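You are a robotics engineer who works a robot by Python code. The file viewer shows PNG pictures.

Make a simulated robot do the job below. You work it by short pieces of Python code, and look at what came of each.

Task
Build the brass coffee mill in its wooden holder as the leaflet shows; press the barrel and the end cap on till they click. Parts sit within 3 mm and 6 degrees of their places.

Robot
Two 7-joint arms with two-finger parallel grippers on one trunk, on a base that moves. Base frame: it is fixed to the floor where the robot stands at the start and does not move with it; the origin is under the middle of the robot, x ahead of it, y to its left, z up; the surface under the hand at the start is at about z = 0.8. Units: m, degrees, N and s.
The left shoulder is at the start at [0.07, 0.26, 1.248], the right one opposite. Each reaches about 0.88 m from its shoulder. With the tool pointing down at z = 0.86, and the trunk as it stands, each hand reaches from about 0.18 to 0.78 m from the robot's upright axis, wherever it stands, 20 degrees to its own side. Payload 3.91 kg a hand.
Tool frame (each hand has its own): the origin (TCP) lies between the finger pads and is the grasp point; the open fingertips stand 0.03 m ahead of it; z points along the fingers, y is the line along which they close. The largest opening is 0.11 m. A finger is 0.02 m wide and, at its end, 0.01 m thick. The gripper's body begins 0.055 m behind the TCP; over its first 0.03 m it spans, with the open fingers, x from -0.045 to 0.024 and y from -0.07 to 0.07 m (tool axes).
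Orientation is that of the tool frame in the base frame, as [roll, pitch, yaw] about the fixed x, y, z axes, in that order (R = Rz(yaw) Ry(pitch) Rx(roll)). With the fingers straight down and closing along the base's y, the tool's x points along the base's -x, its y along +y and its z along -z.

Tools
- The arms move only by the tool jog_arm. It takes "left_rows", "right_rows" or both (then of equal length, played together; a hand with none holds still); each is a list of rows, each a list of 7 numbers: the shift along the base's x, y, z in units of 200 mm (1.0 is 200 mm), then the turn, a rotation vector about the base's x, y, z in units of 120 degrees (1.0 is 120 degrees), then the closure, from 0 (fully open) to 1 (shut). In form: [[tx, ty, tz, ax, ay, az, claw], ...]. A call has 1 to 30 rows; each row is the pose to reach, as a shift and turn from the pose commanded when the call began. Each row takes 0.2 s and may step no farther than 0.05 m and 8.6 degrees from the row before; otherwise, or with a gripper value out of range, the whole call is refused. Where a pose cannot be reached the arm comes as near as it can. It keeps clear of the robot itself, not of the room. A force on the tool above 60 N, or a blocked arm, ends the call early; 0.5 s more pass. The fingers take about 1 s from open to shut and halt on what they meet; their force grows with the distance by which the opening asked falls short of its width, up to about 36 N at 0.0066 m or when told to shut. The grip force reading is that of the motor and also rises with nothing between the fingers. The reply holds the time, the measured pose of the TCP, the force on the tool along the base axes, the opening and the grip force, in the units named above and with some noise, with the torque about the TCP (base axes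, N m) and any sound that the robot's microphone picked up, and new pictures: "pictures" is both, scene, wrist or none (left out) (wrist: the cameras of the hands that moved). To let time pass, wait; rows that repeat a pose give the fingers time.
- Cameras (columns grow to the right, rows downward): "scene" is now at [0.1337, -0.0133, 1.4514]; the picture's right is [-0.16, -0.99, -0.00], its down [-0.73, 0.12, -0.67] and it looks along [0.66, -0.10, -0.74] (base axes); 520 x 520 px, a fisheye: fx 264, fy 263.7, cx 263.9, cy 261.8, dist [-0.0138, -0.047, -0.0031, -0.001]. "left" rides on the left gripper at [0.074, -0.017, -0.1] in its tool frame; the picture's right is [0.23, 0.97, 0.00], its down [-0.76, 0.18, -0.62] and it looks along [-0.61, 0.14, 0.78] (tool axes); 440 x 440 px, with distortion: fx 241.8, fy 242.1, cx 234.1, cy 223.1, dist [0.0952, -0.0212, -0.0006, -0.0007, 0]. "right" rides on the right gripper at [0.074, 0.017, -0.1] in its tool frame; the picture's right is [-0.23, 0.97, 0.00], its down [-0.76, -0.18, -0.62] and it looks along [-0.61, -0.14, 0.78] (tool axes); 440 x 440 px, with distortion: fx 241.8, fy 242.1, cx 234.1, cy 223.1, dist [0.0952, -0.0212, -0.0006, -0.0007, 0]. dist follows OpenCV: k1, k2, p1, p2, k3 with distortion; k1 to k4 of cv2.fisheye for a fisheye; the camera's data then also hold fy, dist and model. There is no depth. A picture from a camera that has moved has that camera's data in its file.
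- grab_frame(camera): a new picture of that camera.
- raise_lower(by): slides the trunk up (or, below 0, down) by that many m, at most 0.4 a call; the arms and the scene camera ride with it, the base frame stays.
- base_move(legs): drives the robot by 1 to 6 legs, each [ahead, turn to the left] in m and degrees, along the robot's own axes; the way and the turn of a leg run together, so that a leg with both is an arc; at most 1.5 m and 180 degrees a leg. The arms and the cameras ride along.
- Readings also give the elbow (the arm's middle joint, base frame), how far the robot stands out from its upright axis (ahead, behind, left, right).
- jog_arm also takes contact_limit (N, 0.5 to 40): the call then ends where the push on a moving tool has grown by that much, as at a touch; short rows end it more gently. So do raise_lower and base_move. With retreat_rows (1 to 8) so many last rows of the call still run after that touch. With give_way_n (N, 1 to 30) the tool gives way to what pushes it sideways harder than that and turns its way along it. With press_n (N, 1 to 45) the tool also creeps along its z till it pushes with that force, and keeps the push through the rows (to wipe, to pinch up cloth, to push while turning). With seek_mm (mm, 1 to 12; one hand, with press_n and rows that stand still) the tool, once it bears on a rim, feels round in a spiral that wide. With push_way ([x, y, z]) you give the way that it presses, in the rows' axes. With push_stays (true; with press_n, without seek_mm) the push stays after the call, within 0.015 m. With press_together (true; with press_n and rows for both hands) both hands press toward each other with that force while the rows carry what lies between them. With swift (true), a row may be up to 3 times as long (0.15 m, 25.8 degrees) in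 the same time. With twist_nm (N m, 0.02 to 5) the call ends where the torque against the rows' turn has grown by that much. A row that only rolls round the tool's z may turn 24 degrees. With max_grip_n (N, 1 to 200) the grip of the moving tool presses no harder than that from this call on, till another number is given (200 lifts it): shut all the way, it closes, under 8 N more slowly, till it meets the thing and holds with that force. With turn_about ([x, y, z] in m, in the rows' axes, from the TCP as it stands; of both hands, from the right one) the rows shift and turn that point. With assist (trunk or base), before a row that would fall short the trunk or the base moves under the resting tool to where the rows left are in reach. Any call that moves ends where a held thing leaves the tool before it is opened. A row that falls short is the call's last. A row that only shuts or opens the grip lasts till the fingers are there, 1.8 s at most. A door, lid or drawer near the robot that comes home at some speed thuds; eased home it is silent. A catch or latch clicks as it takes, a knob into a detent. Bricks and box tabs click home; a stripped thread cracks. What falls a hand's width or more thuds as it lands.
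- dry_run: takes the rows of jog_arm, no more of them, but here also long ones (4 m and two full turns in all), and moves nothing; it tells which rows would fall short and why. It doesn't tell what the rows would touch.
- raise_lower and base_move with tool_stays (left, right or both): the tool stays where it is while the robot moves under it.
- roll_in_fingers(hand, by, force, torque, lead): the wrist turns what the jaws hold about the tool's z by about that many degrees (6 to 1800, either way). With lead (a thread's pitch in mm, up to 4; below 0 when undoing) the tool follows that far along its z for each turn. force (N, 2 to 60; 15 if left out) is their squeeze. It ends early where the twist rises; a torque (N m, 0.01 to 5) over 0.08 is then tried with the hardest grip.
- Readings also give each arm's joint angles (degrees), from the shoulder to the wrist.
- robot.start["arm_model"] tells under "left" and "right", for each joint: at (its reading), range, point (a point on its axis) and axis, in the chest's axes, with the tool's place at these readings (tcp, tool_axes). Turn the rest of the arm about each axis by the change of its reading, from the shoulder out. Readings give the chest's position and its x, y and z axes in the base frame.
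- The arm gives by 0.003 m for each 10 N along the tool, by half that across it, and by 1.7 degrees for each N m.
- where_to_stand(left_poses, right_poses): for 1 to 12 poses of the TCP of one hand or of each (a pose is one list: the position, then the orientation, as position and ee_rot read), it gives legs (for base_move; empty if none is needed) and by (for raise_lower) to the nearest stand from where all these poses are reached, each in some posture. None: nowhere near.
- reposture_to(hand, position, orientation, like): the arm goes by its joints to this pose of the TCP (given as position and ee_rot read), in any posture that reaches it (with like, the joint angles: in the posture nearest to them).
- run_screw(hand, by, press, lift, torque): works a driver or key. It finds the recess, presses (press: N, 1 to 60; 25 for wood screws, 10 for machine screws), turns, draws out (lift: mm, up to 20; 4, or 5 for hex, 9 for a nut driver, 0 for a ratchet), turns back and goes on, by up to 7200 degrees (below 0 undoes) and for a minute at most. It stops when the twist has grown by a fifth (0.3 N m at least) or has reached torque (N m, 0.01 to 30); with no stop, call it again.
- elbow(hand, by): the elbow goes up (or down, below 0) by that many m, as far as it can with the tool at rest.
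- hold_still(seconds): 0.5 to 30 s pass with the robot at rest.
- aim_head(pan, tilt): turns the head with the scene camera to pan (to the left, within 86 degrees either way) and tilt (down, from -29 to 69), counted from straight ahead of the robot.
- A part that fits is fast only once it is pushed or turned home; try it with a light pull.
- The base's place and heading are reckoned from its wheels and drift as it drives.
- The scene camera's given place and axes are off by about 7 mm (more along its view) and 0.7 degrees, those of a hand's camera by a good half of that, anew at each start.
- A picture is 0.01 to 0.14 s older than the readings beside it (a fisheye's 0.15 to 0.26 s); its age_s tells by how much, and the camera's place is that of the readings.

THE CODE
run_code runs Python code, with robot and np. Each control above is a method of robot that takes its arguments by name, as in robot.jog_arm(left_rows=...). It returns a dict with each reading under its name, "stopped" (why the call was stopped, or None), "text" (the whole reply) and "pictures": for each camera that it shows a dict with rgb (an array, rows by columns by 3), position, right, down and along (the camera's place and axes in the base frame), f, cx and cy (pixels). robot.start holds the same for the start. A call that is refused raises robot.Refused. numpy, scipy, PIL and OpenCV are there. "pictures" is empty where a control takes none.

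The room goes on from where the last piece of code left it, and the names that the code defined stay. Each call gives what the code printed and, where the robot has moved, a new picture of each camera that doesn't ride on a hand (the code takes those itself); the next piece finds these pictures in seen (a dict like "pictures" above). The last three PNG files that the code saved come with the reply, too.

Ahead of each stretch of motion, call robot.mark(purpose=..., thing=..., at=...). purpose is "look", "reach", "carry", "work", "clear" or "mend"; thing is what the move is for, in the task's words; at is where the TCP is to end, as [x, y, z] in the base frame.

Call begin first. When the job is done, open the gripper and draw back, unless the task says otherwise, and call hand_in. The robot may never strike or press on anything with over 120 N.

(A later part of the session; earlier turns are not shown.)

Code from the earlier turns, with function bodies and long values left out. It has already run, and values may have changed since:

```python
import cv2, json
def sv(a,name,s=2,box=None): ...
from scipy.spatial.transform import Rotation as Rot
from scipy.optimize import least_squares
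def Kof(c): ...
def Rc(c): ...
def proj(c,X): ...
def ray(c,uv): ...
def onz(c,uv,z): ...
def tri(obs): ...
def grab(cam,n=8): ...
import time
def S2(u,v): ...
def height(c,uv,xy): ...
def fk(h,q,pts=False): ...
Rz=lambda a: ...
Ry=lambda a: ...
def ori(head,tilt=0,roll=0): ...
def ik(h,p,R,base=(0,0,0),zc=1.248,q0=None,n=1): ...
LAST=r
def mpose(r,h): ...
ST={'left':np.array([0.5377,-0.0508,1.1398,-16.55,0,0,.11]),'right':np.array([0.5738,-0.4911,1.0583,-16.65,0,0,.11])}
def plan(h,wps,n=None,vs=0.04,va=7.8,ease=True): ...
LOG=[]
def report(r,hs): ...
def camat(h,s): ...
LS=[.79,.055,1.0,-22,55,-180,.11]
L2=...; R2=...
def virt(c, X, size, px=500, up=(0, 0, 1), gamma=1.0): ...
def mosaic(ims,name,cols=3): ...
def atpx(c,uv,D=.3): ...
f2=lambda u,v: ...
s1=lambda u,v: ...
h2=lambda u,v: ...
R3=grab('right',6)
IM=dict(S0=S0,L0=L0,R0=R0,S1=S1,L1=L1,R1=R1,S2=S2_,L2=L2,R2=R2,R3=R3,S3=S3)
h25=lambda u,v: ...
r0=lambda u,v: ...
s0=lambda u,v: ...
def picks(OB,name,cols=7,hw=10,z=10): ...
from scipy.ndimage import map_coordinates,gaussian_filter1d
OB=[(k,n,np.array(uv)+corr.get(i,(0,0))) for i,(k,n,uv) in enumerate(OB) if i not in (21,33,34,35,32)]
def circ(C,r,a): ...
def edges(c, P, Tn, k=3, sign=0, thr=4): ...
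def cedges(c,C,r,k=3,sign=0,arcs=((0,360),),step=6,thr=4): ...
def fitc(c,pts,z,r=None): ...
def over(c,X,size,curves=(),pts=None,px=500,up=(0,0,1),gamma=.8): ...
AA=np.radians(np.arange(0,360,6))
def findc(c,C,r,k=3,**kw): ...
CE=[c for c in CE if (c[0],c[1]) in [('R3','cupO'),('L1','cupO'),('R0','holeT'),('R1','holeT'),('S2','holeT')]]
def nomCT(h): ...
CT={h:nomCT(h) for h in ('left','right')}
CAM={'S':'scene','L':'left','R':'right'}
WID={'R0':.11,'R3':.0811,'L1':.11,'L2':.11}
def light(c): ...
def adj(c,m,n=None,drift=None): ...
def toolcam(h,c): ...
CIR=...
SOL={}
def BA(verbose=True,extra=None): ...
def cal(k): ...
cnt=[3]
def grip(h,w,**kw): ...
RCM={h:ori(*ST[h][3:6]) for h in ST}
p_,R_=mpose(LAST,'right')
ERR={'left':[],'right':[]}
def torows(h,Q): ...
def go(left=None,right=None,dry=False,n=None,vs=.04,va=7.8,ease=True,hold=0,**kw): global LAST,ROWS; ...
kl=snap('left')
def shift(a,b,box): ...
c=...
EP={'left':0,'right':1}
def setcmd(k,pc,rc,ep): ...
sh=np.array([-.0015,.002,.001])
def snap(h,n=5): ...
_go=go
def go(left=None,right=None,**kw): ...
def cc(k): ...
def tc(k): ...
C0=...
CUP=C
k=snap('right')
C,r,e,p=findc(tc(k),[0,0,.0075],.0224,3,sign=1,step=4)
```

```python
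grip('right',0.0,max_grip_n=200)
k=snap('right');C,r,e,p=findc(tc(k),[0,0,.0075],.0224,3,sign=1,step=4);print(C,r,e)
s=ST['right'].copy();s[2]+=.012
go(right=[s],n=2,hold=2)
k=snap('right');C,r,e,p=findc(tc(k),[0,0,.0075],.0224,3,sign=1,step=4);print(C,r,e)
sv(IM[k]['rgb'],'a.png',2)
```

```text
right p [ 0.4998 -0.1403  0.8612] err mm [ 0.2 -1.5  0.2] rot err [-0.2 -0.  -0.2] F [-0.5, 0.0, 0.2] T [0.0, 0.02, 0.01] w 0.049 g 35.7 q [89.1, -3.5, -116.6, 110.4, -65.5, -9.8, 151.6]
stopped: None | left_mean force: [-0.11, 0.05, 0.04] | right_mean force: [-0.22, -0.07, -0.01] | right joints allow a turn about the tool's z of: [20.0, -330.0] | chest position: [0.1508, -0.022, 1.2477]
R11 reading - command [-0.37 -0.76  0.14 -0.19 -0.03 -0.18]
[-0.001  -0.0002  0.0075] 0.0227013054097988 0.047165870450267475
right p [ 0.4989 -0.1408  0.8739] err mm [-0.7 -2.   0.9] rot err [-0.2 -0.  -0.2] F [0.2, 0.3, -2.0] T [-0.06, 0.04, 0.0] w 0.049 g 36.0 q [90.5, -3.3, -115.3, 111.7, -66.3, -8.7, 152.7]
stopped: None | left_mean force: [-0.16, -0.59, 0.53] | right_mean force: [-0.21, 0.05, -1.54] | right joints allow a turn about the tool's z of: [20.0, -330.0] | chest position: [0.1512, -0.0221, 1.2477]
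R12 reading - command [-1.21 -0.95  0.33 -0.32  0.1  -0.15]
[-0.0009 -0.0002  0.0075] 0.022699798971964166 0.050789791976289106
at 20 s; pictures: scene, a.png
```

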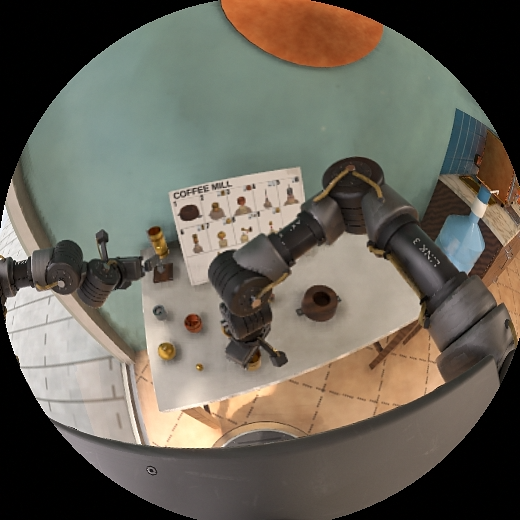

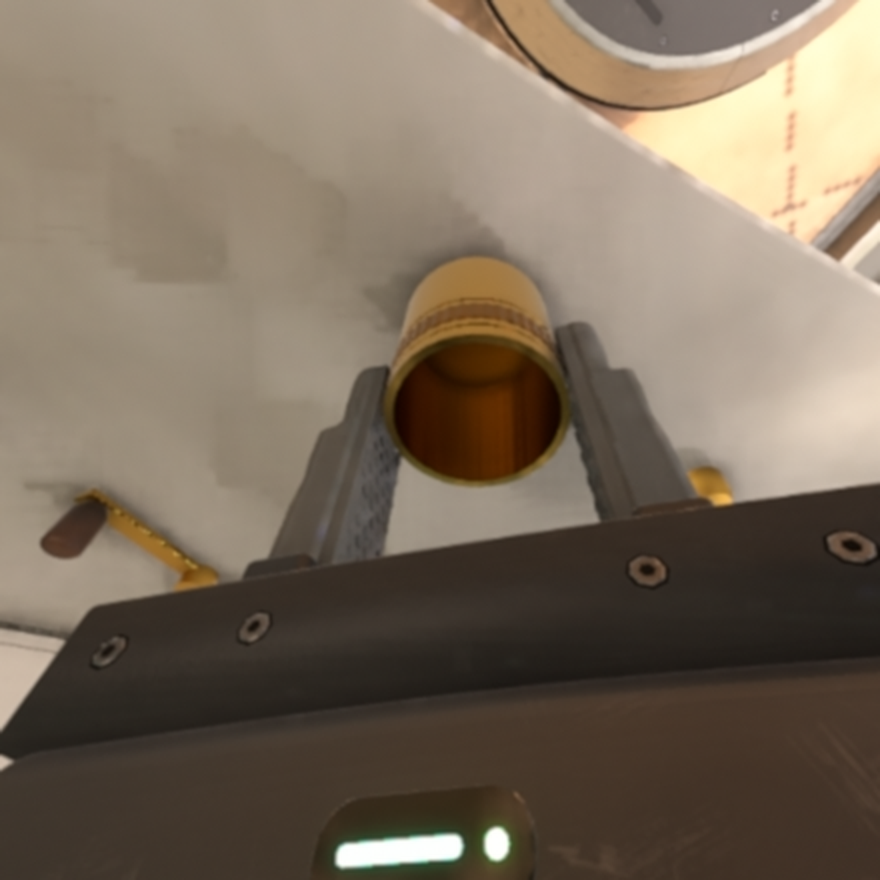

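```python
robot.mark(purpose='carry',thing='brass cup',at=[.576,-.3965,.872])
go(right=[[.515,-.19,.905,31,0,0,0],[.555,-.32,.918,24,0,0,0],[.5755,-.3965,.912,20,0,0,0]],vs=.028)
k=snap('right');kH=k;C,r,e,p=findc(tc(k),[0,0,.0075],.0224,3,sign=1,step=4);print(C,r,e)
c=cc(k)
C,r,e,p=findc(c,[.576,-.3965,.8376],.0505,5,sign=1,arcs=((-20,-5),(25,50),(105,130),(-110,-85)),step=2);print(C,r,e)
mosaic([over(c,C,.14,[circ([.576,-.3965,.8376],.0505,AA),circ([.576,-.3965,.8376],.026,AA),circ([.576,-.3965,.80],.0505,AA)],p,1000)],'a.png',1)
```

```text
right p [ 0.5741 -0.3986  0.9113] err mm [-1.4 -2.1 -0.7] rot err [-0. -0.  0.] F [-0.3, 0.4, -2.0] T [0.05, -0.03, 0.01] w 0.049 g 36.3 q [98.5, 29.5, -120.1, 102.0, -63.2, 2.0, 124.4]
stopped: None | right joints allow a turn about the tool's z of: [50.0, -300.0] | chest position: [0.1502, -0.0228, 1.2473]
R13 reading - command [-0.66 -0.63  0.41 -0.01 -0.01 -0.07]
[-0.0009 -0.0002  0.0075] 0.022706409426048096 0.02901870473082449
[ 0.5755 -0.3943  0.8376] 0.049827202773534425 0.07825258466412355
at 23 s; pictures: scene, a.png
```

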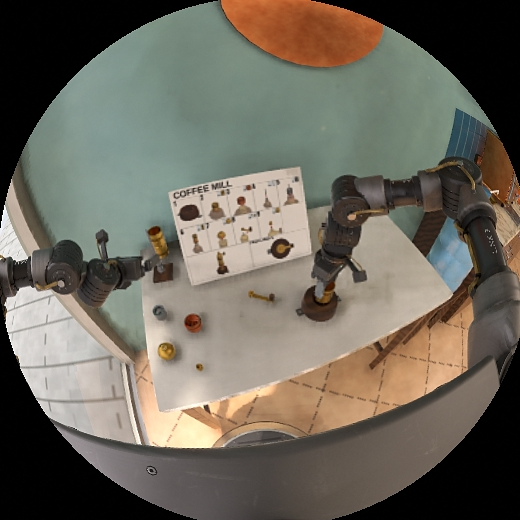

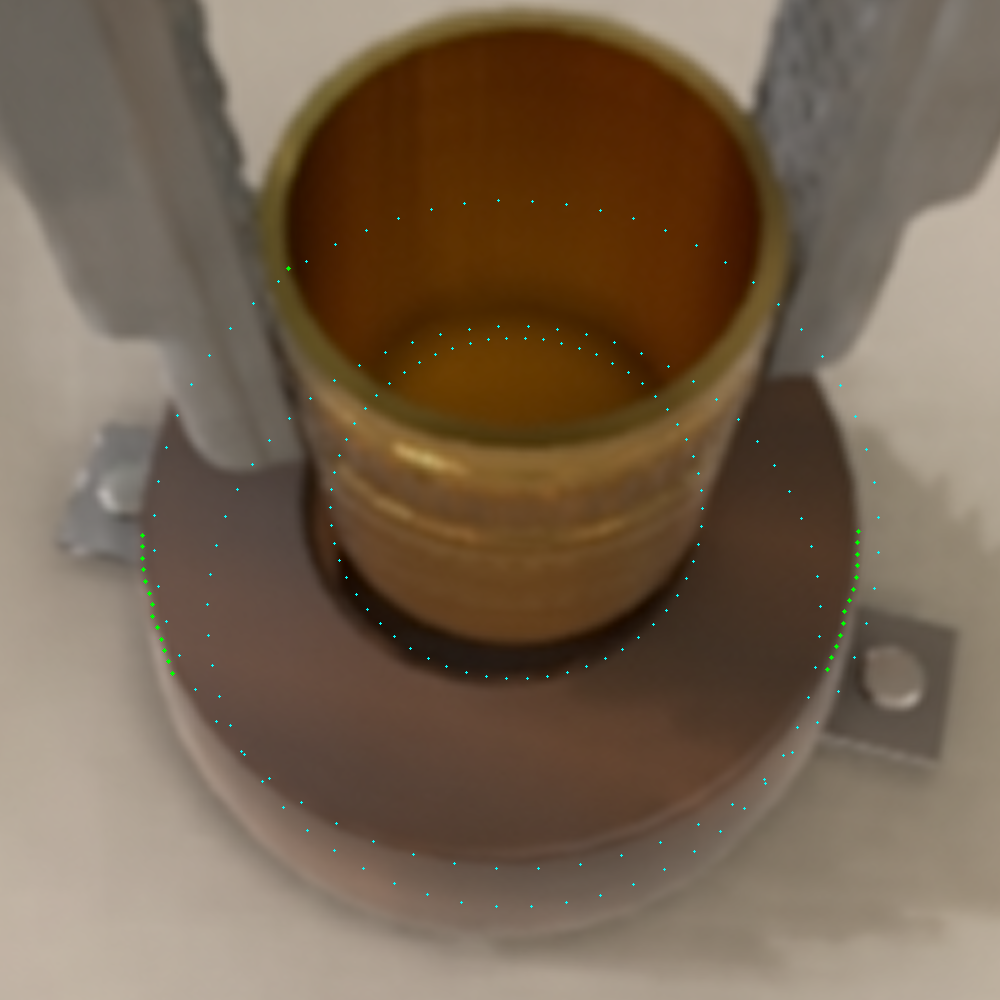

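```python
HELD=[]
def BA(verbose=True,extra=None):
    V={};PR={}
    def add(k,v,s=None): V[k]=np.array(SOL.get(k,v),float).ravel();PR[k]=None if s is None else (np.array(v,float).ravel(),np.array(s,float))
    add('scene',np.zeros(7),[5,5,8,.6,.6,.6,.3])
    for h in('left','right'):add(h,np.zeros(7),[2.5,2.5,4,.35,.35,.35,.3])
    add('drift',np.zeros(3),[5,5,.6]);add('fing',[9,30,0],[2,.7,.4])
    ks=sorted({o[0] for o in OB if o[1][:2] not in('fa','fb')}|{o[0] for o in CE})
    for k in ks:
        s=np.array([.3,.3,.3,.06,.06,.06]) if 'ep' in IM[k] else np.array([.8,.8,.8,.1,.1,.1])
        add('n'+k,np.zeros(6),s*(3 if k in('L1','R1') else 1))
    for ep in sorted({IM[k]['ep'] for k in ks if 'ep' in IM[k]}):
        E=np.array([c['err'] for c in IM.values() if c.get('ep')==ep]);add('e'+ep,E.mean(0),np.array([1,1,1,.12,.12,.12])/np.sqrt(min(len(E),4)))
    pn=sorted({o[1] for o in OB if o[1][:2] not in('fa','fb')})
    for n in pn:add('p'+n,tri([(IM[k],uv) for k,m,uv in OB if m==n])[0]*1000)
    for n,(a,b,xy,z,r) in CIR.items():
        if any(o[1]==n for o in CE): add(a,np.array(xy)*1000);add(b,z*1000);add('r'+n.rstrip('23'),r*1000)
    keys=list(V);ix=np.cumsum([0]+[len(V[k]) for k in keys]);LI={k:light(IM[k]) for k in IM}
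    cache={}
    def memo(tag,deps,fn):
        key=np.concatenate(deps).tobytes();d=cache.setdefault(tag,{})
        if key not in d:
            if len(d)>200:d.clear()
            d[key]=fn()
        return d[key]
    def f(x,show=False):
        v={k:x[ix[i]:ix[i+1]] for i,k in enumerate(keys)};res=[(v[k]-PR[k][0])/PR[k][1] for k in keys if PR[k] is not None]
        C={};D={}
        for k in ks:
            n=v['n'+k]+(v['e'+LI[k]['ep']] if 'ep' in LI[k] else 0);D[k]=[v[CAM[k[0]]],n]+([v['drift']] if k[1:]=='0' else [])
            C[k]=memo(k,D[k],lambda:adj(LI[k],v[CAM[k[0]]],n,v['drift'] if k[1:]=='0' else None))
        for i,(k,n,uv) in enumerate(OB):
            if n[:2] in('fa','fb'):
                h=CAM[k[0]];fg=v['fing']*1e-3
                e=memo(i,[v[h],fg],lambda:proj(adj(toolcam(h,LI[k]),v[h]),[fg[0]*(1 if n[1]=='a' else -1),(WID[k]/2+fg[2])*(1 if n[2]=='+' else -1),fg[1]])[0]-uv)
            else: e=memo(i,D[k]+[v['p'+n]],lambda:proj(C[k],v['p'+n]*1e-3)[0]-uv)
            res.append(e/.4)
            if show and np.abs(e).max()>.8:print('   ',k,n,e.round(1))
        for i,(k,n,p) in enumerate(CE):
            a,b=CIR[n][:2];rr=v['r'+n.rstrip('23')]
            def g():
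                X=onz(C[k],p,v[b][0]*1e-3);d=np.linalg.norm(X.mean(0)-C[k]['position'])
                return (np.linalg.norm(X[:,:2]*1e3-v[a],axis=1)-rr[0])/(d*1e3/242)
            e=memo(1000+i,D[k]+[v[a],v[b],rr],g);res.append(e/.25/np.sqrt(max(1,len(p)/6)))
            if show and np.sqrt((e**2).mean())>.35:print('   ',k,n,np.sqrt((e**2).mean()).round(2))
        if extra:res.append(extra(v))
        return np.concatenate(res)
    o=least_squares(f,np.concatenate([V[k] for k in keys]),loss='soft_l1',f_scale=2,max_nfev=20)
    sd=np.sqrt(np.diag(np.linalg.pinv(o.jac.T@o.jac)));f(o.x,True)
    for i,k in enumerate(keys):
        SOL[k]=o.x[ix[i]:ix[i+1]]
        if k[0]!='n' and (verbose is True or k in verbose):print(k,SOL[k].round(2),'+-',sd[ix[i]:ix[i+1]].round(2))
def cal(k): return adj(IM[k],SOL[CAM[k[0]]],SOL.get('n'+k,np.zeros(6))+SOL.get('e'+IM[k].get('ep','?'),np.zeros(6)),SOL['drift'] if k[1:]=='0' else None)
def v2p(c,X,size,px,uv,up=(0,0,1)):
    v=virt(c,X,size,8,up);v['f']*=px/8;v['fy']=v['f'];v['cx']=v['cy']=(px-1)/2
    return proj(c,c['position']+ray(v,uv))[0]
def tocmd(k,X):  # true-frame point as seen in picture k's commanded frame
    a,b=cal(k),cc(k);return (np.array(X)-a['position'])@Rc(a).T@Rc(b)+b['position']
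OB.append(('R13','tabR',v2p(c,C,.14,1000,(893,677))))
CE=[o for o in CE if not(o[1]=='cupO' and o[0] in('R3','R4'))]
CIR['cupI']=('cup','cupz',[.512,-.1],.8535,.0226);CIR['cupI2']=('cup2','cupz',[.4996,-.1388],.8535,.0226)
for k,n,C0 in(('R3','cupI',[.512,-.1,.8535]),('R4','cupI',[.512,-.1,.8535]),('R8','cupI2',CUP),('R10','cupI2',CUP+[.001,.001,0])):
    CE.append((k,n,findc(cc(k),C0,.0226,2,sign=1,step=4)[3]))
c=cc('R13')
C1,r1,e,p1=findc(c,[.5755,-.3943,.8376],.0498,2,sign=1,arcs=((90,140),(-120,-60)),step=2);print(C1,r1,e)
C2,r2,e,p2=findc(c,[.5755,-.3943,.8376],.027,2,sign=1,arcs=((140,225),),step=3,thr=2);print(C2,r2,e)
p1=np.vstack([p1]+[v2p(c,C,.14,1000,uv) for uv in[(500,856),(400,842),(600,842),(690,803)]])
CE+= [('R13','holdO',p1),('R13','holeC',p2)];CIR['holeC']=('H','Hz',[.576,-.395],.838,.027)
OB+=[('R4','hub',np.array([60/3-.5,60+639/3-.5]))]
hub=SOL['phub']/1000;OB+=[('R8','hub',proj(cc('R8'),hub)[0])]
def darkc(k,uv,R=3):
    g=IM[k]['rgbf'].mean(2);uv=np.array(uv,float)
    for it in range(5):
        s=np.arange(-R,R+.01,.25);U,V=np.meshgrid(s,s);a=map_coordinates(g,[V+uv[1],U+uv[0]],order=1);m=U**2+V**2<=R*R
        w=np.clip((a[m].min()+np.percentile(a[m],80))/2-a,0,None)*m;uv=uv+[(w*U).sum()/w.sum(),(w*V).sum()/w.sum()]
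    return uv
OB=[(k,n,darkc(k,uv) if n=='hub' and k in('R3','R4','R8','L2') else uv) for k,n,uv in OB]
picks([o for o in OB if o[1]=='hub' or o[0]=='R13'],'a.png',5)
t0=time.time();BA();print(time.time()-t0)
print('hole in command frame',tocmd('R13',[*SOL['H']/1000,SOL['Hz'][0]/1000]))
print(findc(tc('R13'),[0,0,.861-SOL['cupz'][0]/1000],.0224,3,sign=1,step=4)[:3])
```

```text
[ 0.5755 -0.3942  0.8376] 0.049897864265665615 0.0947089039893545
[ 0.5768 -0.394   0.8376] 0.028020919591923803 0.07887939178701647
    R3 fb+ [-0.3 -1.1]
    R0 holeT 0.39
    R1 holeT 0.51
    R13 holdO 0.38
    R13 holeC 0.4
scene [-1.56  3.15 -3.19  0.05 -0.09 -0.1  -0.04] +- [4.19 4.32 3.56 0.31 0.29 0.21 0.29]
left [-0.43  2.59 -3.67  0.27 -0.11  0.09  0.13] +- [0.54 0.76 0.95 0.19 0.16 0.12 0.29]
right [-0.85  0.14  0.58  0.22  0.55 -0.2  -0.15] +- [0.41 0.57 1.   0.16 0.14 0.07 0.27]
drift [ 1.92 -0.27  0.37] +- [1.56 2.2  0.18]
fing [ 9.55 29.12  0.63] +- [0.1  0.72 0.29]
el0 [-0.36  0.49  0.62  0.05  0.11 -0.08] +- [0.54 0.55 0.56 0.07 0.07 0.07]
er0 [ 0.17  1.42 -0.13  0.08  0.11 -0.04] +- [0.46 0.43 0.41 0.06 0.06 0.06]
er1 [-1.02 -0.66  0.69 -0.14  0.02 -0.15] +- [0.46 0.44 0.41 0.06 0.06 0.06]
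pbl [806.49 -71.38 806.79] +- [1.15 1.   1.92]
pbr [ 765.88 -488.34  804.24] +- [1.91 1.35 2.3 ]
pdiv [ 788.83 -279.66  812.92] +- [1.67 0.74 1.62]
phub [ 697.79 -230.11  812.92] +- [0.99 0.64 1.26]
pshtop [903.63   4.21 996.15] +- [3.88 2.14 3.19]
ptabL [ 582.9  -330.89  803.45] +- [0.81 0.63 1.48]
ptabR [ 568.63 -459.88  804.68] +- [0.97 0.81 2.37]
cup [511.33 -99.51] +- [0.67 0.53]
cupz [855.13] +- [1.2]
rcupO [24.29] +- [0.37]
H [ 575.71 -395.33] +- [0.77 0.54]
Hz [836.95] +- [1.44]
rholeT [26.14] +- [0.15]
rholdO [50.54] +- [0.29]
rcupI [22.39] +- [0.13]
cup2 [ 498.9  -139.89] +- [0.71 0.57]
rholeC [27.58] +- [0.24]
1.0838234424591064
hole in command frame [ 0.5768 -0.3939  0.8362]
(array([-0.0015, -0.0004,  0.0059]), np.float64(0.023409572742026624), np.float64(0.3317256769199278))
at 23 s; pictures: a.png
```

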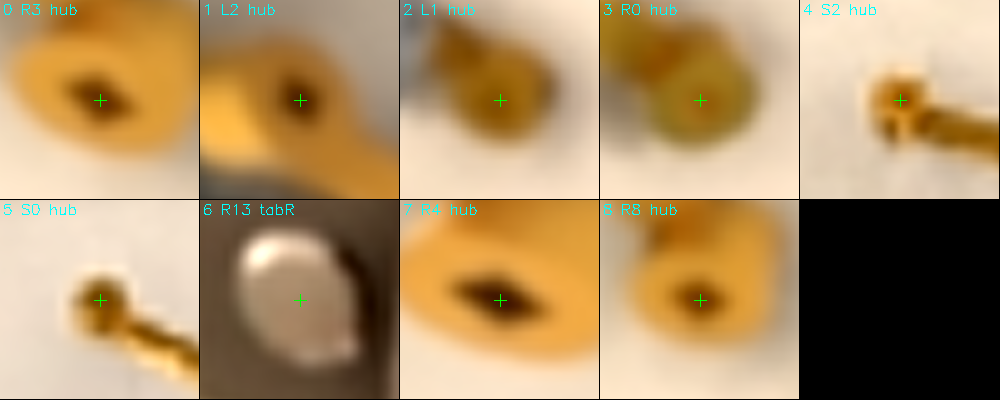

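```python
go(right=[[.5763,-.3939,.903,20,0,0,0],[.5763,-.3939,.885,20,0,0,0],[.5763,-.3939,.868,20,0,0,0]],vs=.004,contact_limit=5)
k=snap('right');print(findc(tc(k),[-.001,0,.0075],.0226,2,sign=1,step=4)[:3])
mosaic([over(cc(k),[.576,-.394,.84],.13,[],None,900)],'a.png',1)
```

```text
right p [ 0.5757 -0.3952  0.8728] err mm [0. 0. 0.] rot err [-0.1 -0.   0. ] F [-0.3, -0.6, -2.6] T [-0.03, 0.07, -0.01] w 0.049 g 35.6 q [93.7, 28.4, -120.6, 98.6, -61.0, -1.0, 122.5]
stopped: stopped in row 14 (right hand): the force on the tool changed by as much as was asked; the commanded pose now lies on the row's line, as far along as the tool got | right joints allow a turn about the tool's z of: [50.0, -300.0] | chest position: [0.1502, -0.0227, 1.2473] | stopped in row 14 (right hand): the force on the tool changed by as much as was asked; the commanded pose now lies on the row's line, as far along as the tool got
R14 reading - command [ 0.81 -1.2   1.39  0.09  0.04 -0.05]
(array([-0.0012, -0.0002,  0.0075]), np.float64(0.02279390328994472), np.float64(0.043417974134995346))
at 26 s; pictures: scene, a.png
```

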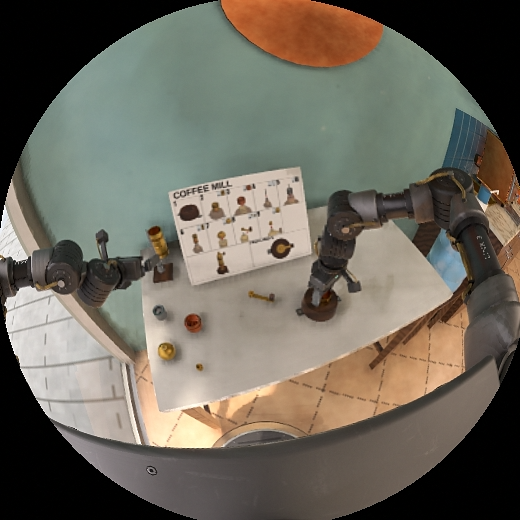

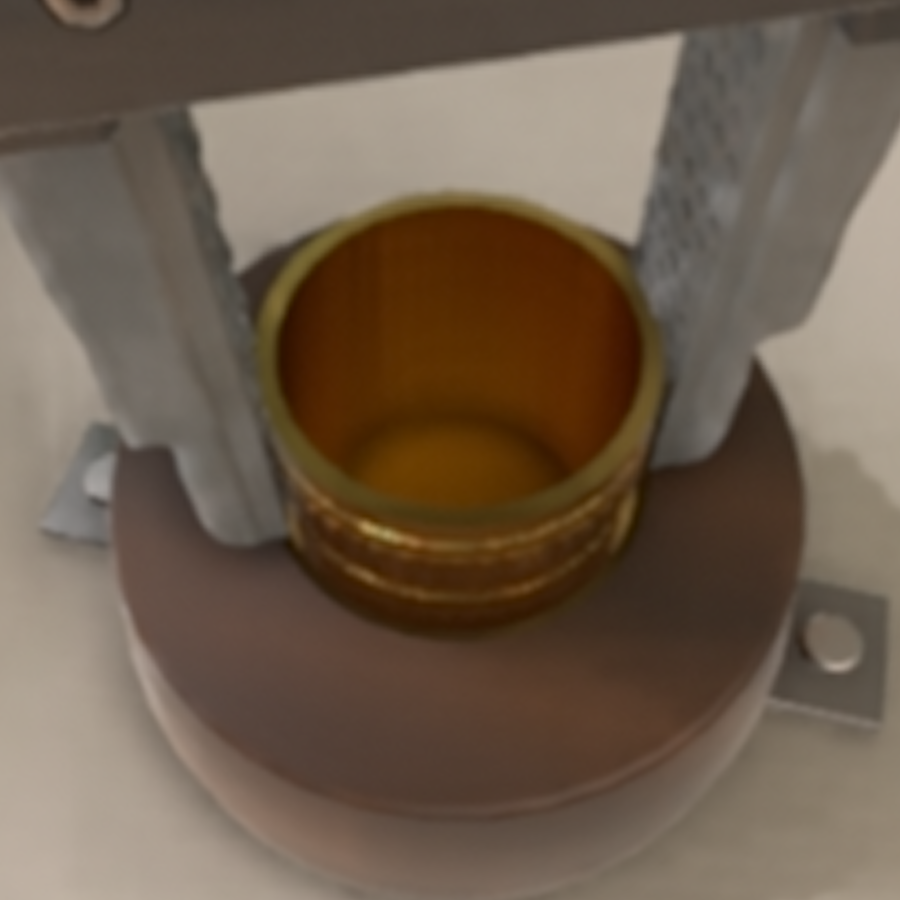

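```python
def go(left=None,right=None,dry=False,n=None,vs=.04,va=7.8,ease=True,hold=0,**kw):
    global LAST,ROWS
    Wp={h:w for h,w in (('left',left),('right',right)) if w is not None}
    m=n or max(len(plan(h,w,None,vs,va,ease)) for h,w in Wp.items())
    Q={h:plan(h,w,m,vs,va,ease) for h,w in Wp.items()}
    Q={h:np.vstack([q]+[q[-1]]*hold) for h,q in Q.items()}
    a={h+'_rows':torows(h,q) for h,q in Q.items()};ROWS=a
    if dry:
        t=robot.dry_run(**a)['text'];print(m,'rows',t);return 'every row' in t
    r=robot.jog_arm(**a,**kw);LAST=r
    for h in Q:
        p,R=mpose(r,h)
        if r['stopped'] and "row's line" in r['stopped']:
            A=np.vstack([ST[h],Q[h]]);D=np.vstack([np.linspace(a_,b_,40) for a_,b_ in zip(A[:-1],A[1:])])
            i=np.argmin([np.linalg.norm(q[:3]-p)**2+(.1*Rot.from_matrix(ori(*q[3:6])@R.T).magnitude())**2 for q in D])
            ST[h]=D[i].copy();RCM[h]=ori(*ST[h][3:6]);EP[h]+=1
        elif r['stopped'] or 'press_n' in kw or 'give_way_n' in kw:
            i=np.argmin([np.linalg.norm(q[:3]-p)+.1*Rot.from_matrix(ori(*q[3:6])@R.T).magnitude() for q in Q[h]])
            ST[h]=np.r_[p,Q[h][i][3:]];RCM[h]=R;EP[h]+=1
        else: ST[h]=Q[h][-1].copy();RCM[h]=ori(*ST[h][3:6])
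    LOG.append(({h:ST[h].copy() for h in ST},{k:v for k,v in r.items() if k!='pictures'}))
    report(r,Q)
    return r
def report(r,hs):
    for h in hs:
        p,R=mpose(r,h)
        print(h,'p',p,'err mm',np.round((p-ST[h][:3])*1000,1),'rot',np.round(Rot.from_matrix(R@ori(*ST[h][3:6]).T).as_rotvec(degrees=True),1),'F',r[h+'_force'],'Fmean',r.get(h+'_mean force'),'T',r[h+'_wrist_torque'],'w',r[h+'_gripper_width'],'g',r[h+'_finger_force'],'q',r[h+'_joint angles'],'elbow',r[h+'_elbow'])
    skip=('left_','right_','t:','trunk travel','robot x','stands out','chest','head pan','stopped in','left joints allow','right joints allow')
    print('  stopped:',r['stopped'],'|',' | '.join(l for l in r['text'].split('\n') if not l.startswith(skip) or 'sound' in l))
ST['right'][:3]=[.5763,-.3939,.873];RCM['right']=ori(20);setcmd('R14',ST['right'][:3].copy(),ori(20),2)
Hx=SOL['H']/1000
T=[over(cal(k),[*Hx,.83],.08,[circ([*Hx,.812],.0255,AA),circ([*Hx,.837],.0276,AA)],None,500,up=(1,0,0),gamma=.5) for k in('R0','R1')]
# copper ring: top rim / bottom outline in the earlier views
for k in ('L1','R3','S2','L0'):
    T.append(over(cal(k),[.671,-.04,.815],.08,[circ([.671,-.04,.80],.022,AA),circ([.671,-.04,.822],.025,AA)],None,500))
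mosaic(T,'a.png',3)
```

```text
at 26 s; pictures: a.png
```

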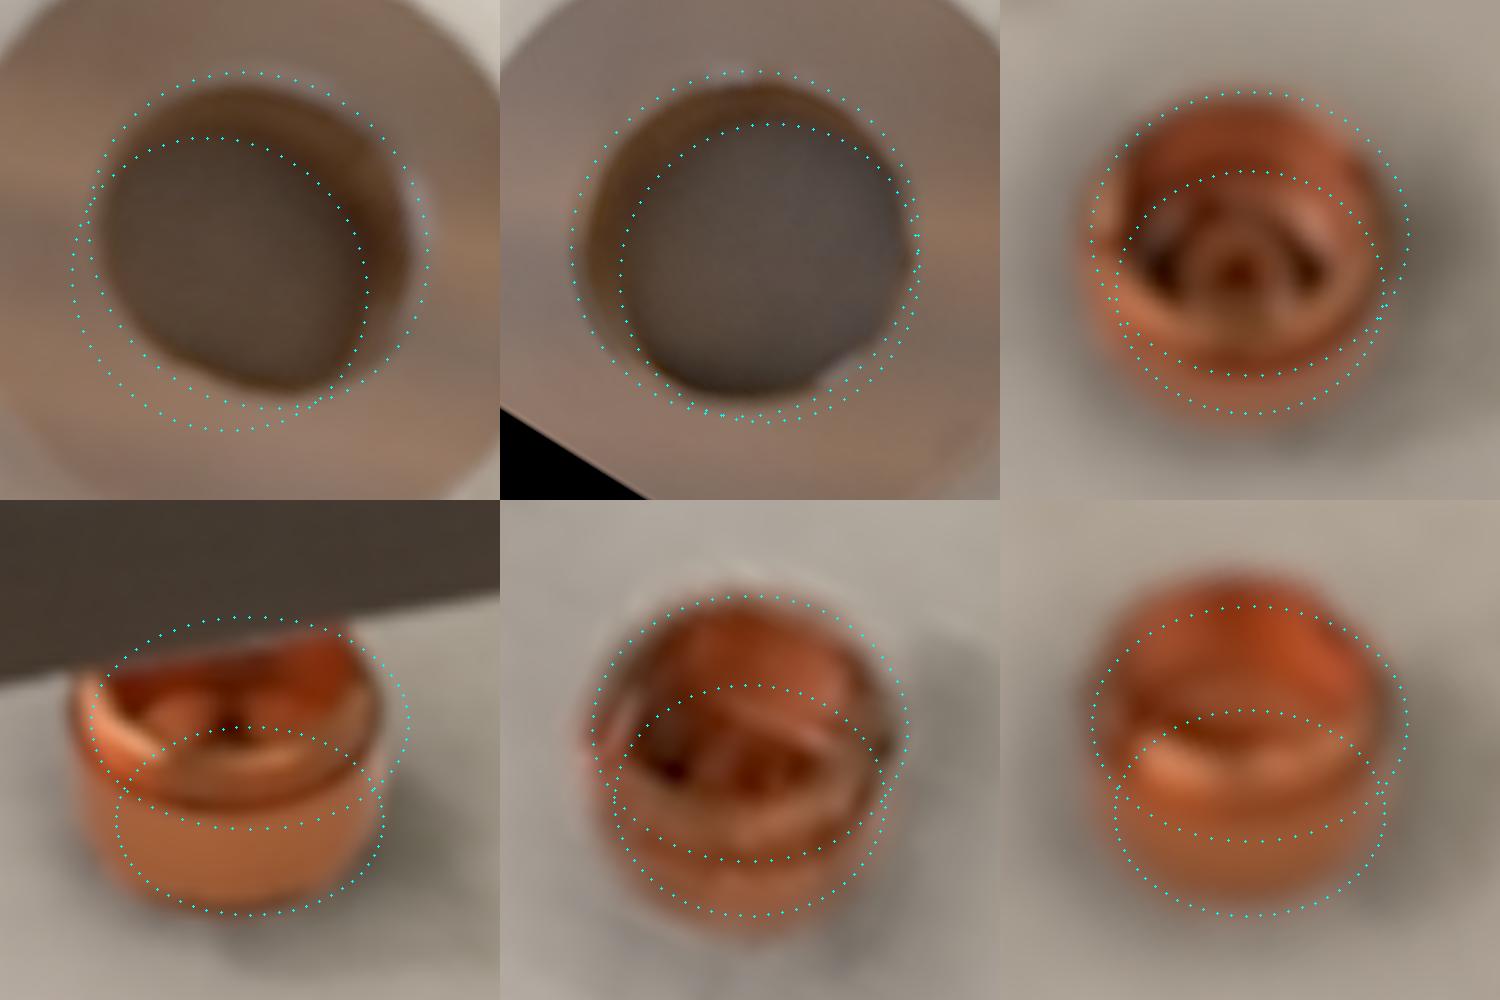

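```python
robot.mark(purpose='clear',thing='brass cup',at=[.5763,-.3939,.92])
grip('right',.068)
k=snap('right');C,r,e,p=findc(cc(k),[.5768,-.394,.8665],.0225,2,sign=1,step=4);print(C,r,e);CUPH=C
CE.append((k,'cupI3',p));CIR['cupI3']=('cupH','cupHz',[.576,-.395],.8665,.0225)
def tcp(X,head,tilt,roll,d,w): # TCP such that point X lies d ahead of it
    return [*(np.array(X)-ori(head,tilt,roll)[:,2]*d),head,tilt,roll,w]
W=[[.5763,-.3939,.915,20,0,0,.07],[.61,-.25,.935,30,6,0,.075],tcp([.669,-.038,.85],40,12,0,.03,.076)]
if go(right=W,dry=True):
    robot.mark(purpose='reach',thing='copper ring',at=[.665,-.041,.84])
    go(right=W,vs=.035)
    k=snap('right');c=cc(k)
    mosaic([over(c,[.669,-.038,.815],.09,[circ([.669,-.038,.80],.022,AA),circ([.669,-.038,.822],.025,AA)],None,900)],'a.png',1);sv(IM[k]['rgb'],'b.png',2)
```

```text
right p [ 0.5759 -0.395   0.8728] err mm [-0.4 -1.1 -0.2] rot [-0.1 -0.   0. ] F [0.3, -0.1, 0.0] Fmean [-0.29, -0.24, -0.45] T [-0.02, -0.02, 0.03] w 0.0678 g 0.0 q [93.6, 28.4, -120.6, 98.5, -61.0, -1.0, 122.5] elbow [0.4297, -0.5403, 1.2535]
  stopped: None | 
R15 reading - command [ 0.45 -2.32  1.22 -0.02 -0.02 -0.05]
[ 0.5764 -0.3939  0.8665] 0.022530696532378897 0.045478081131880566
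13 rows every row is in reach
right p [ 0.6636 -0.0439  0.8798] err mm [-0.6 -1.9  0.5] rot [-0.1  0.2 -0.2] F [0.3, -0.1, -0.3] Fmean None T [0.0, -0.03, 0.05] w 0.0749 g 0.1 q [88.7, -15.4, -114.4, 72.7, -56.7, -0.7, 123.5] elbow [0.5224, -0.2707, 1.2302]
  stopped: None | 
R16 reading - command [-1.15 -0.04  0.7  -0.2   0.2  -0.12]
at 30 s; pictures: scene, a.png, b.png
```

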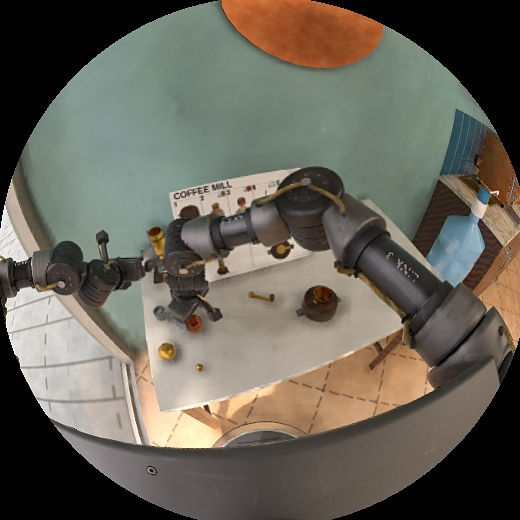

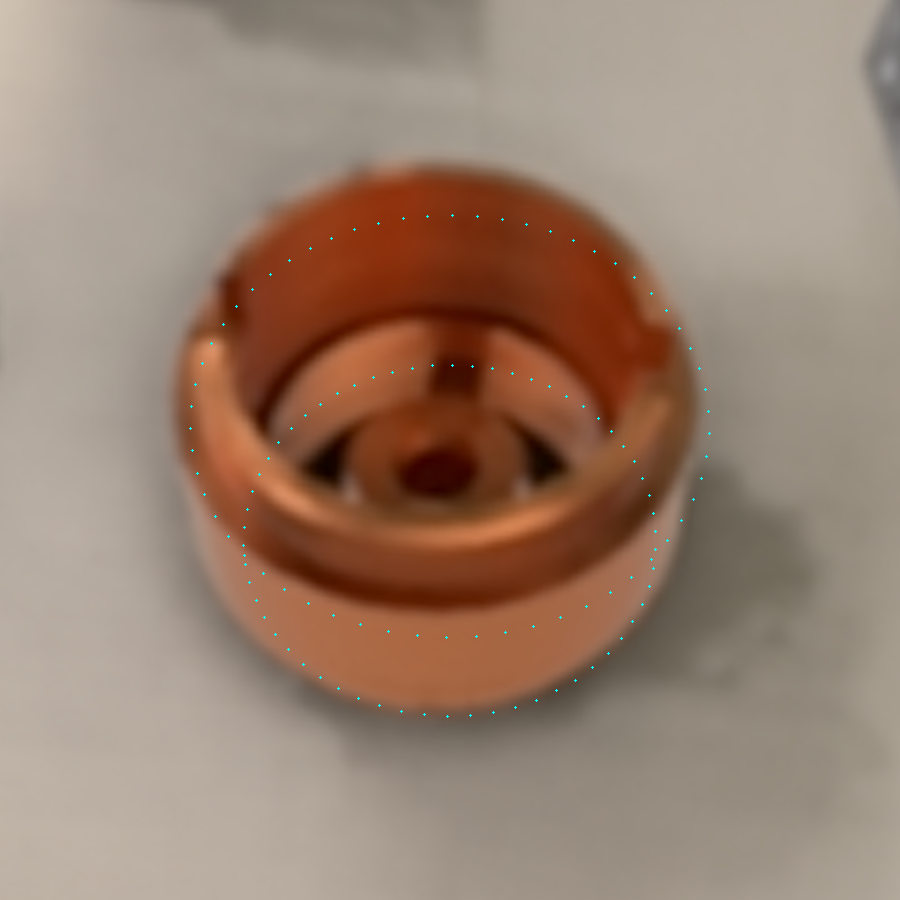

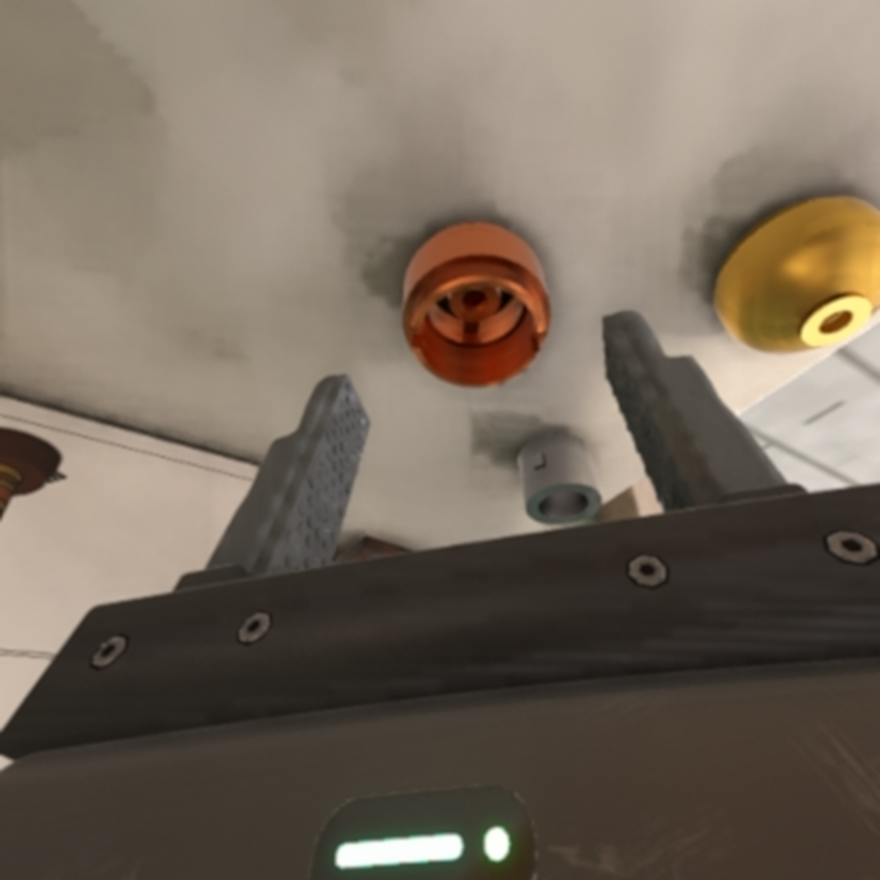

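```python
from scipy.ndimage import gaussian_filter
def rl(c,sig=1.0,it=25):
    o=dict(c);I=c['rgbf']+1;J=I.copy()
    for i in range(it): J*=gaussian_filter(I/gaussian_filter(J,(sig,sig,0)),(sig,sig,0))
    o['rgbf']=J;return o
def stretch(v,lo=1,hi=60):
    a=v['rgbf'];l,h=np.percentile(a.mean(2),[lo,hi]);return np.clip((a-l*.5)/(h-l*.5)*330,0,255).astype(np.uint8)
D2=rl(R2,.9,30);DL=rl(IM['L9'],1.1,30);D16=rl(IM['R16'],.9,20)
mosaic([stretch(virt(D2,atpx(D2,f2(655,335)),.028)),stretch(virt(D2,atpx(D2,f2(704,243)),.02)),stretch(virt(D2,atpx(D2,f2(845,335)),.03)),stretch(virt(DL,atpx(DL,h2(722,285)),.04)),stretch(virt(D2,atpx(D2,f2(264,695)),.028)),stretch(virt(D2,atpx(D2,f2(440,960)),.028))],'a.png')
```

```text
at 30 s; pictures: a.png
```

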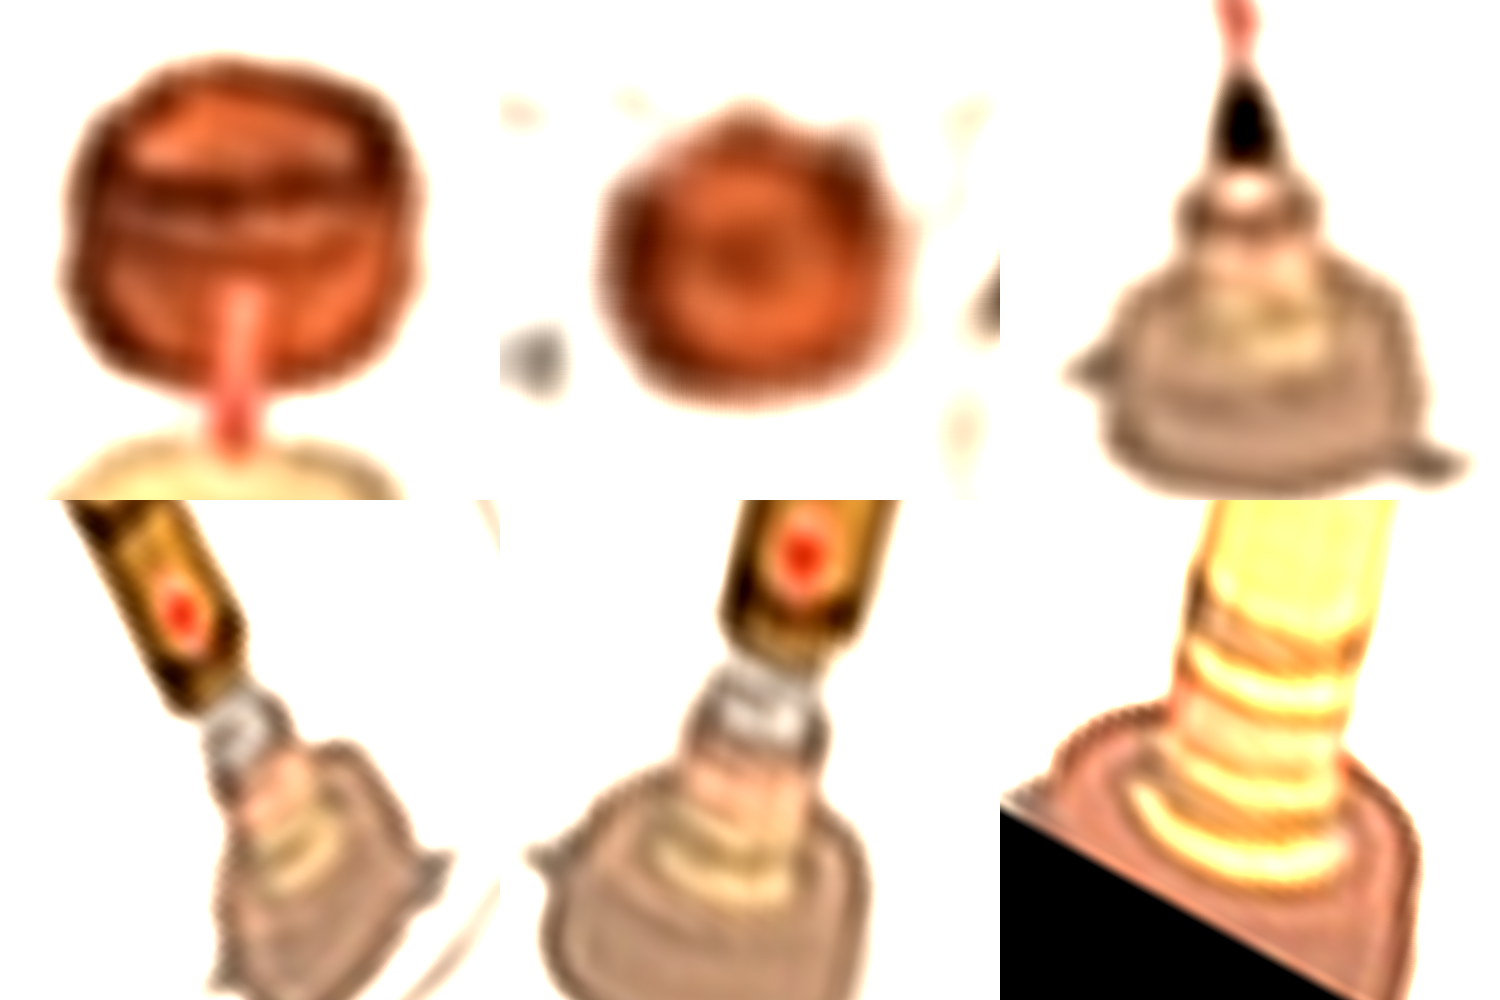

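```python
c=cc('R16');X0=[.669,-.038,.815]
u=lambda uv:v2p(c,X0,.09,900,uv)
hole16=darkc('R16',u((438,472)),7)
hole3=darkc('R3',v2p(cal('R3'),[.671,-.04,.815],.08,500,(231,228)),3)
hole1=darkc('L1',v2p(cal('L1'),[.671,-.04,.815],.08,500,(238,272)),3)
print(tri([(c,hole16),(cal('R3'),hole3),(cal('L1'),hole1)]))
bot=[u(p) for p in[(225,612),(280,668),(360,703),(450,712),(540,693),(610,650),(660,588)]]
print('bottom',fitc(c,np.array(bot),.80))
led=[u(p) for p in[(175,410),(215,520),(300,582),(440,607),(560,580),(650,515),(697,400)]]
for z in(.816,.82,.824,.828):print('ledge',fitc(c,np.array(led),z))
top=[u(p) for p in[(270,212),(350,174),(430,163),(520,178),(600,227),(650,290)]]
for z in(.826,.83,.834):print('top',fitc(c,np.array(top),z))
T=[virt(adj(D16,SOL['right']),X0,.07,750,gamma=.8),virt(adj(D16,SOL['right']),[.738,.043,.815],.06,750,gamma=.8),virt(adj(rl(R3),SOL['right']),X0,.07,750,gamma=.8),virt(adj(DL,SOL['left']),[1.005,-.01,.85],.16,750,gamma=.8)]
mosaic(T,'a.png',2)
```

```text
(array([ 0.6617, -0.0401,  0.8253]), [array([1.6, 3.3]), array([ 0.6, -1.3]), array([-1. ,  0.2])])
bottom (array([ 0.6723, -0.0342,  0.8   ]), np.float64(0.026443536627574413), np.float64(0.03668999868287545))
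ledge (array([ 0.675 , -0.0325,  0.816 ]), np.float64(0.02670586298404676), np.float64(0.1446763887717785))
ledge (array([ 0.6725, -0.0341,  0.82  ]), np.float64(0.025969471955438406), np.float64(0.14225689461563884))
ledge (array([ 0.67  , -0.0356,  0.824 ]), np.float64(0.025233330206361707), np.float64(0.13975255851425908))
ledge (array([ 0.6674, -0.0372,  0.828 ]), np.float64(0.024497436309461842), np.float64(0.13716117547707754))
top (array([ 0.673 , -0.0331,  0.826 ]), np.float64(0.022590496081645883), np.float64(0.056617390339354715))
top (array([ 0.6703, -0.0347,  0.83  ]), np.float64(0.021924830406243868), np.float64(0.055935516758316706))
top (array([ 0.6676, -0.0364,  0.834 ]), np.float64(0.021259178577324657), np.float64(0.05521434481209342))
at 30 s; pictures: a.png
```

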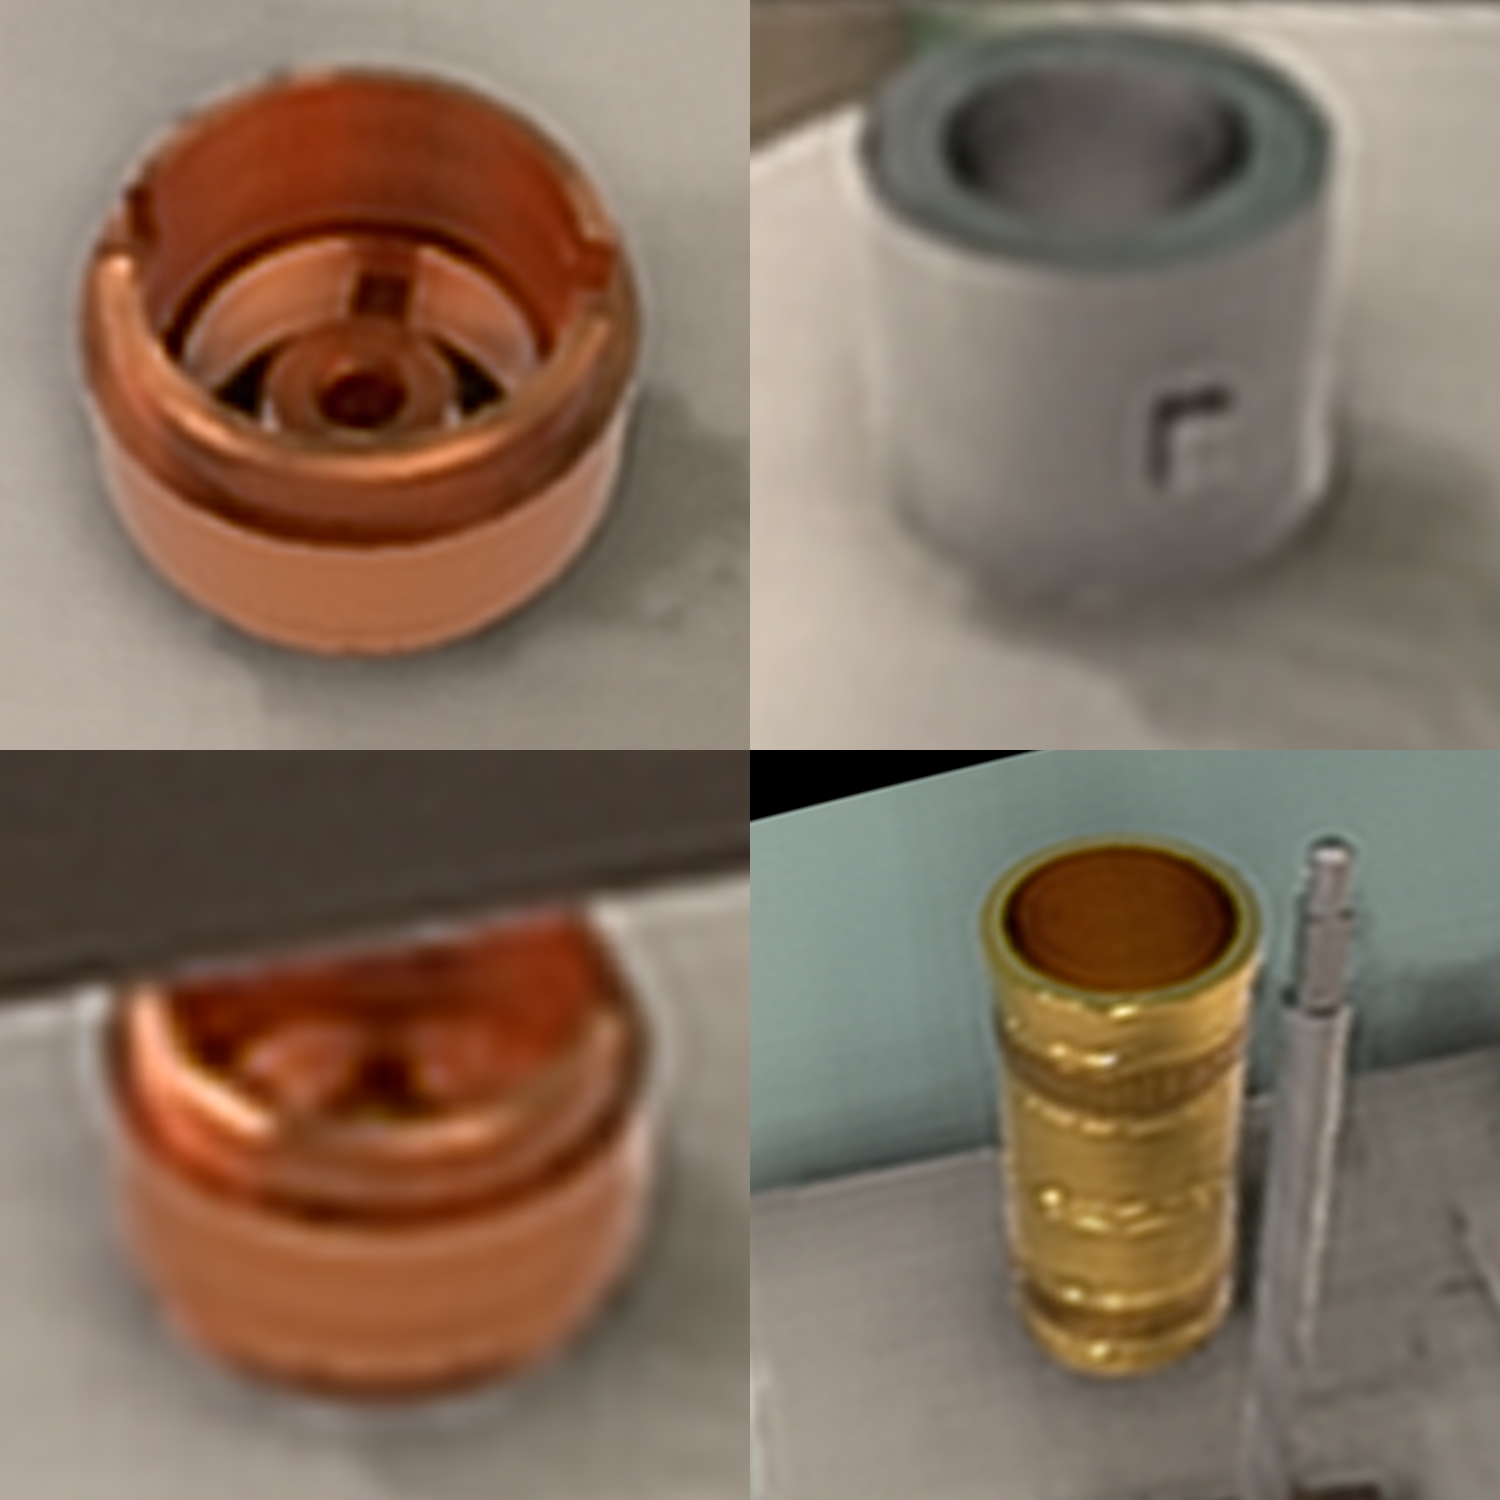

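```python
go(right=[tcp([.6692,-.0361,.818],40,12,0,.023,.064)],vs=.014)
k=snap('right');c=cc(k);X0=[.6692,-.0361,.818]
Dk=adj(rl(IM[k],.8,12),SOL['right'])
mosaic([over(Dk,X0,.08,[circ([*X0[:2],.825],.025,AA),circ([*X0[:2],.807],.025,AA),circ([*X0[:2],.8315],.0217,AA)],None,1000)],'a.png',1)
```

```text
right p [ 0.6655 -0.0396  0.8397] err mm [-0.  -0.4 -0.8] rot [0.3 0.1 0.1] F [0.4, 0.2, -0.3] Fmean None T [0.0, -0.03, 0.02] w 0.0649 g 0.0 q [84.0, -16.5, -116.7, 67.8, -54.0, -2.1, 120.2] elbow [0.5209, -0.2638, 1.2004]
  stopped: None | 
R17 reading - command [-0.14 -0.02  0.86  0.27  0.12 -0.14]
at 31 s; pictures: scene, a.png
```

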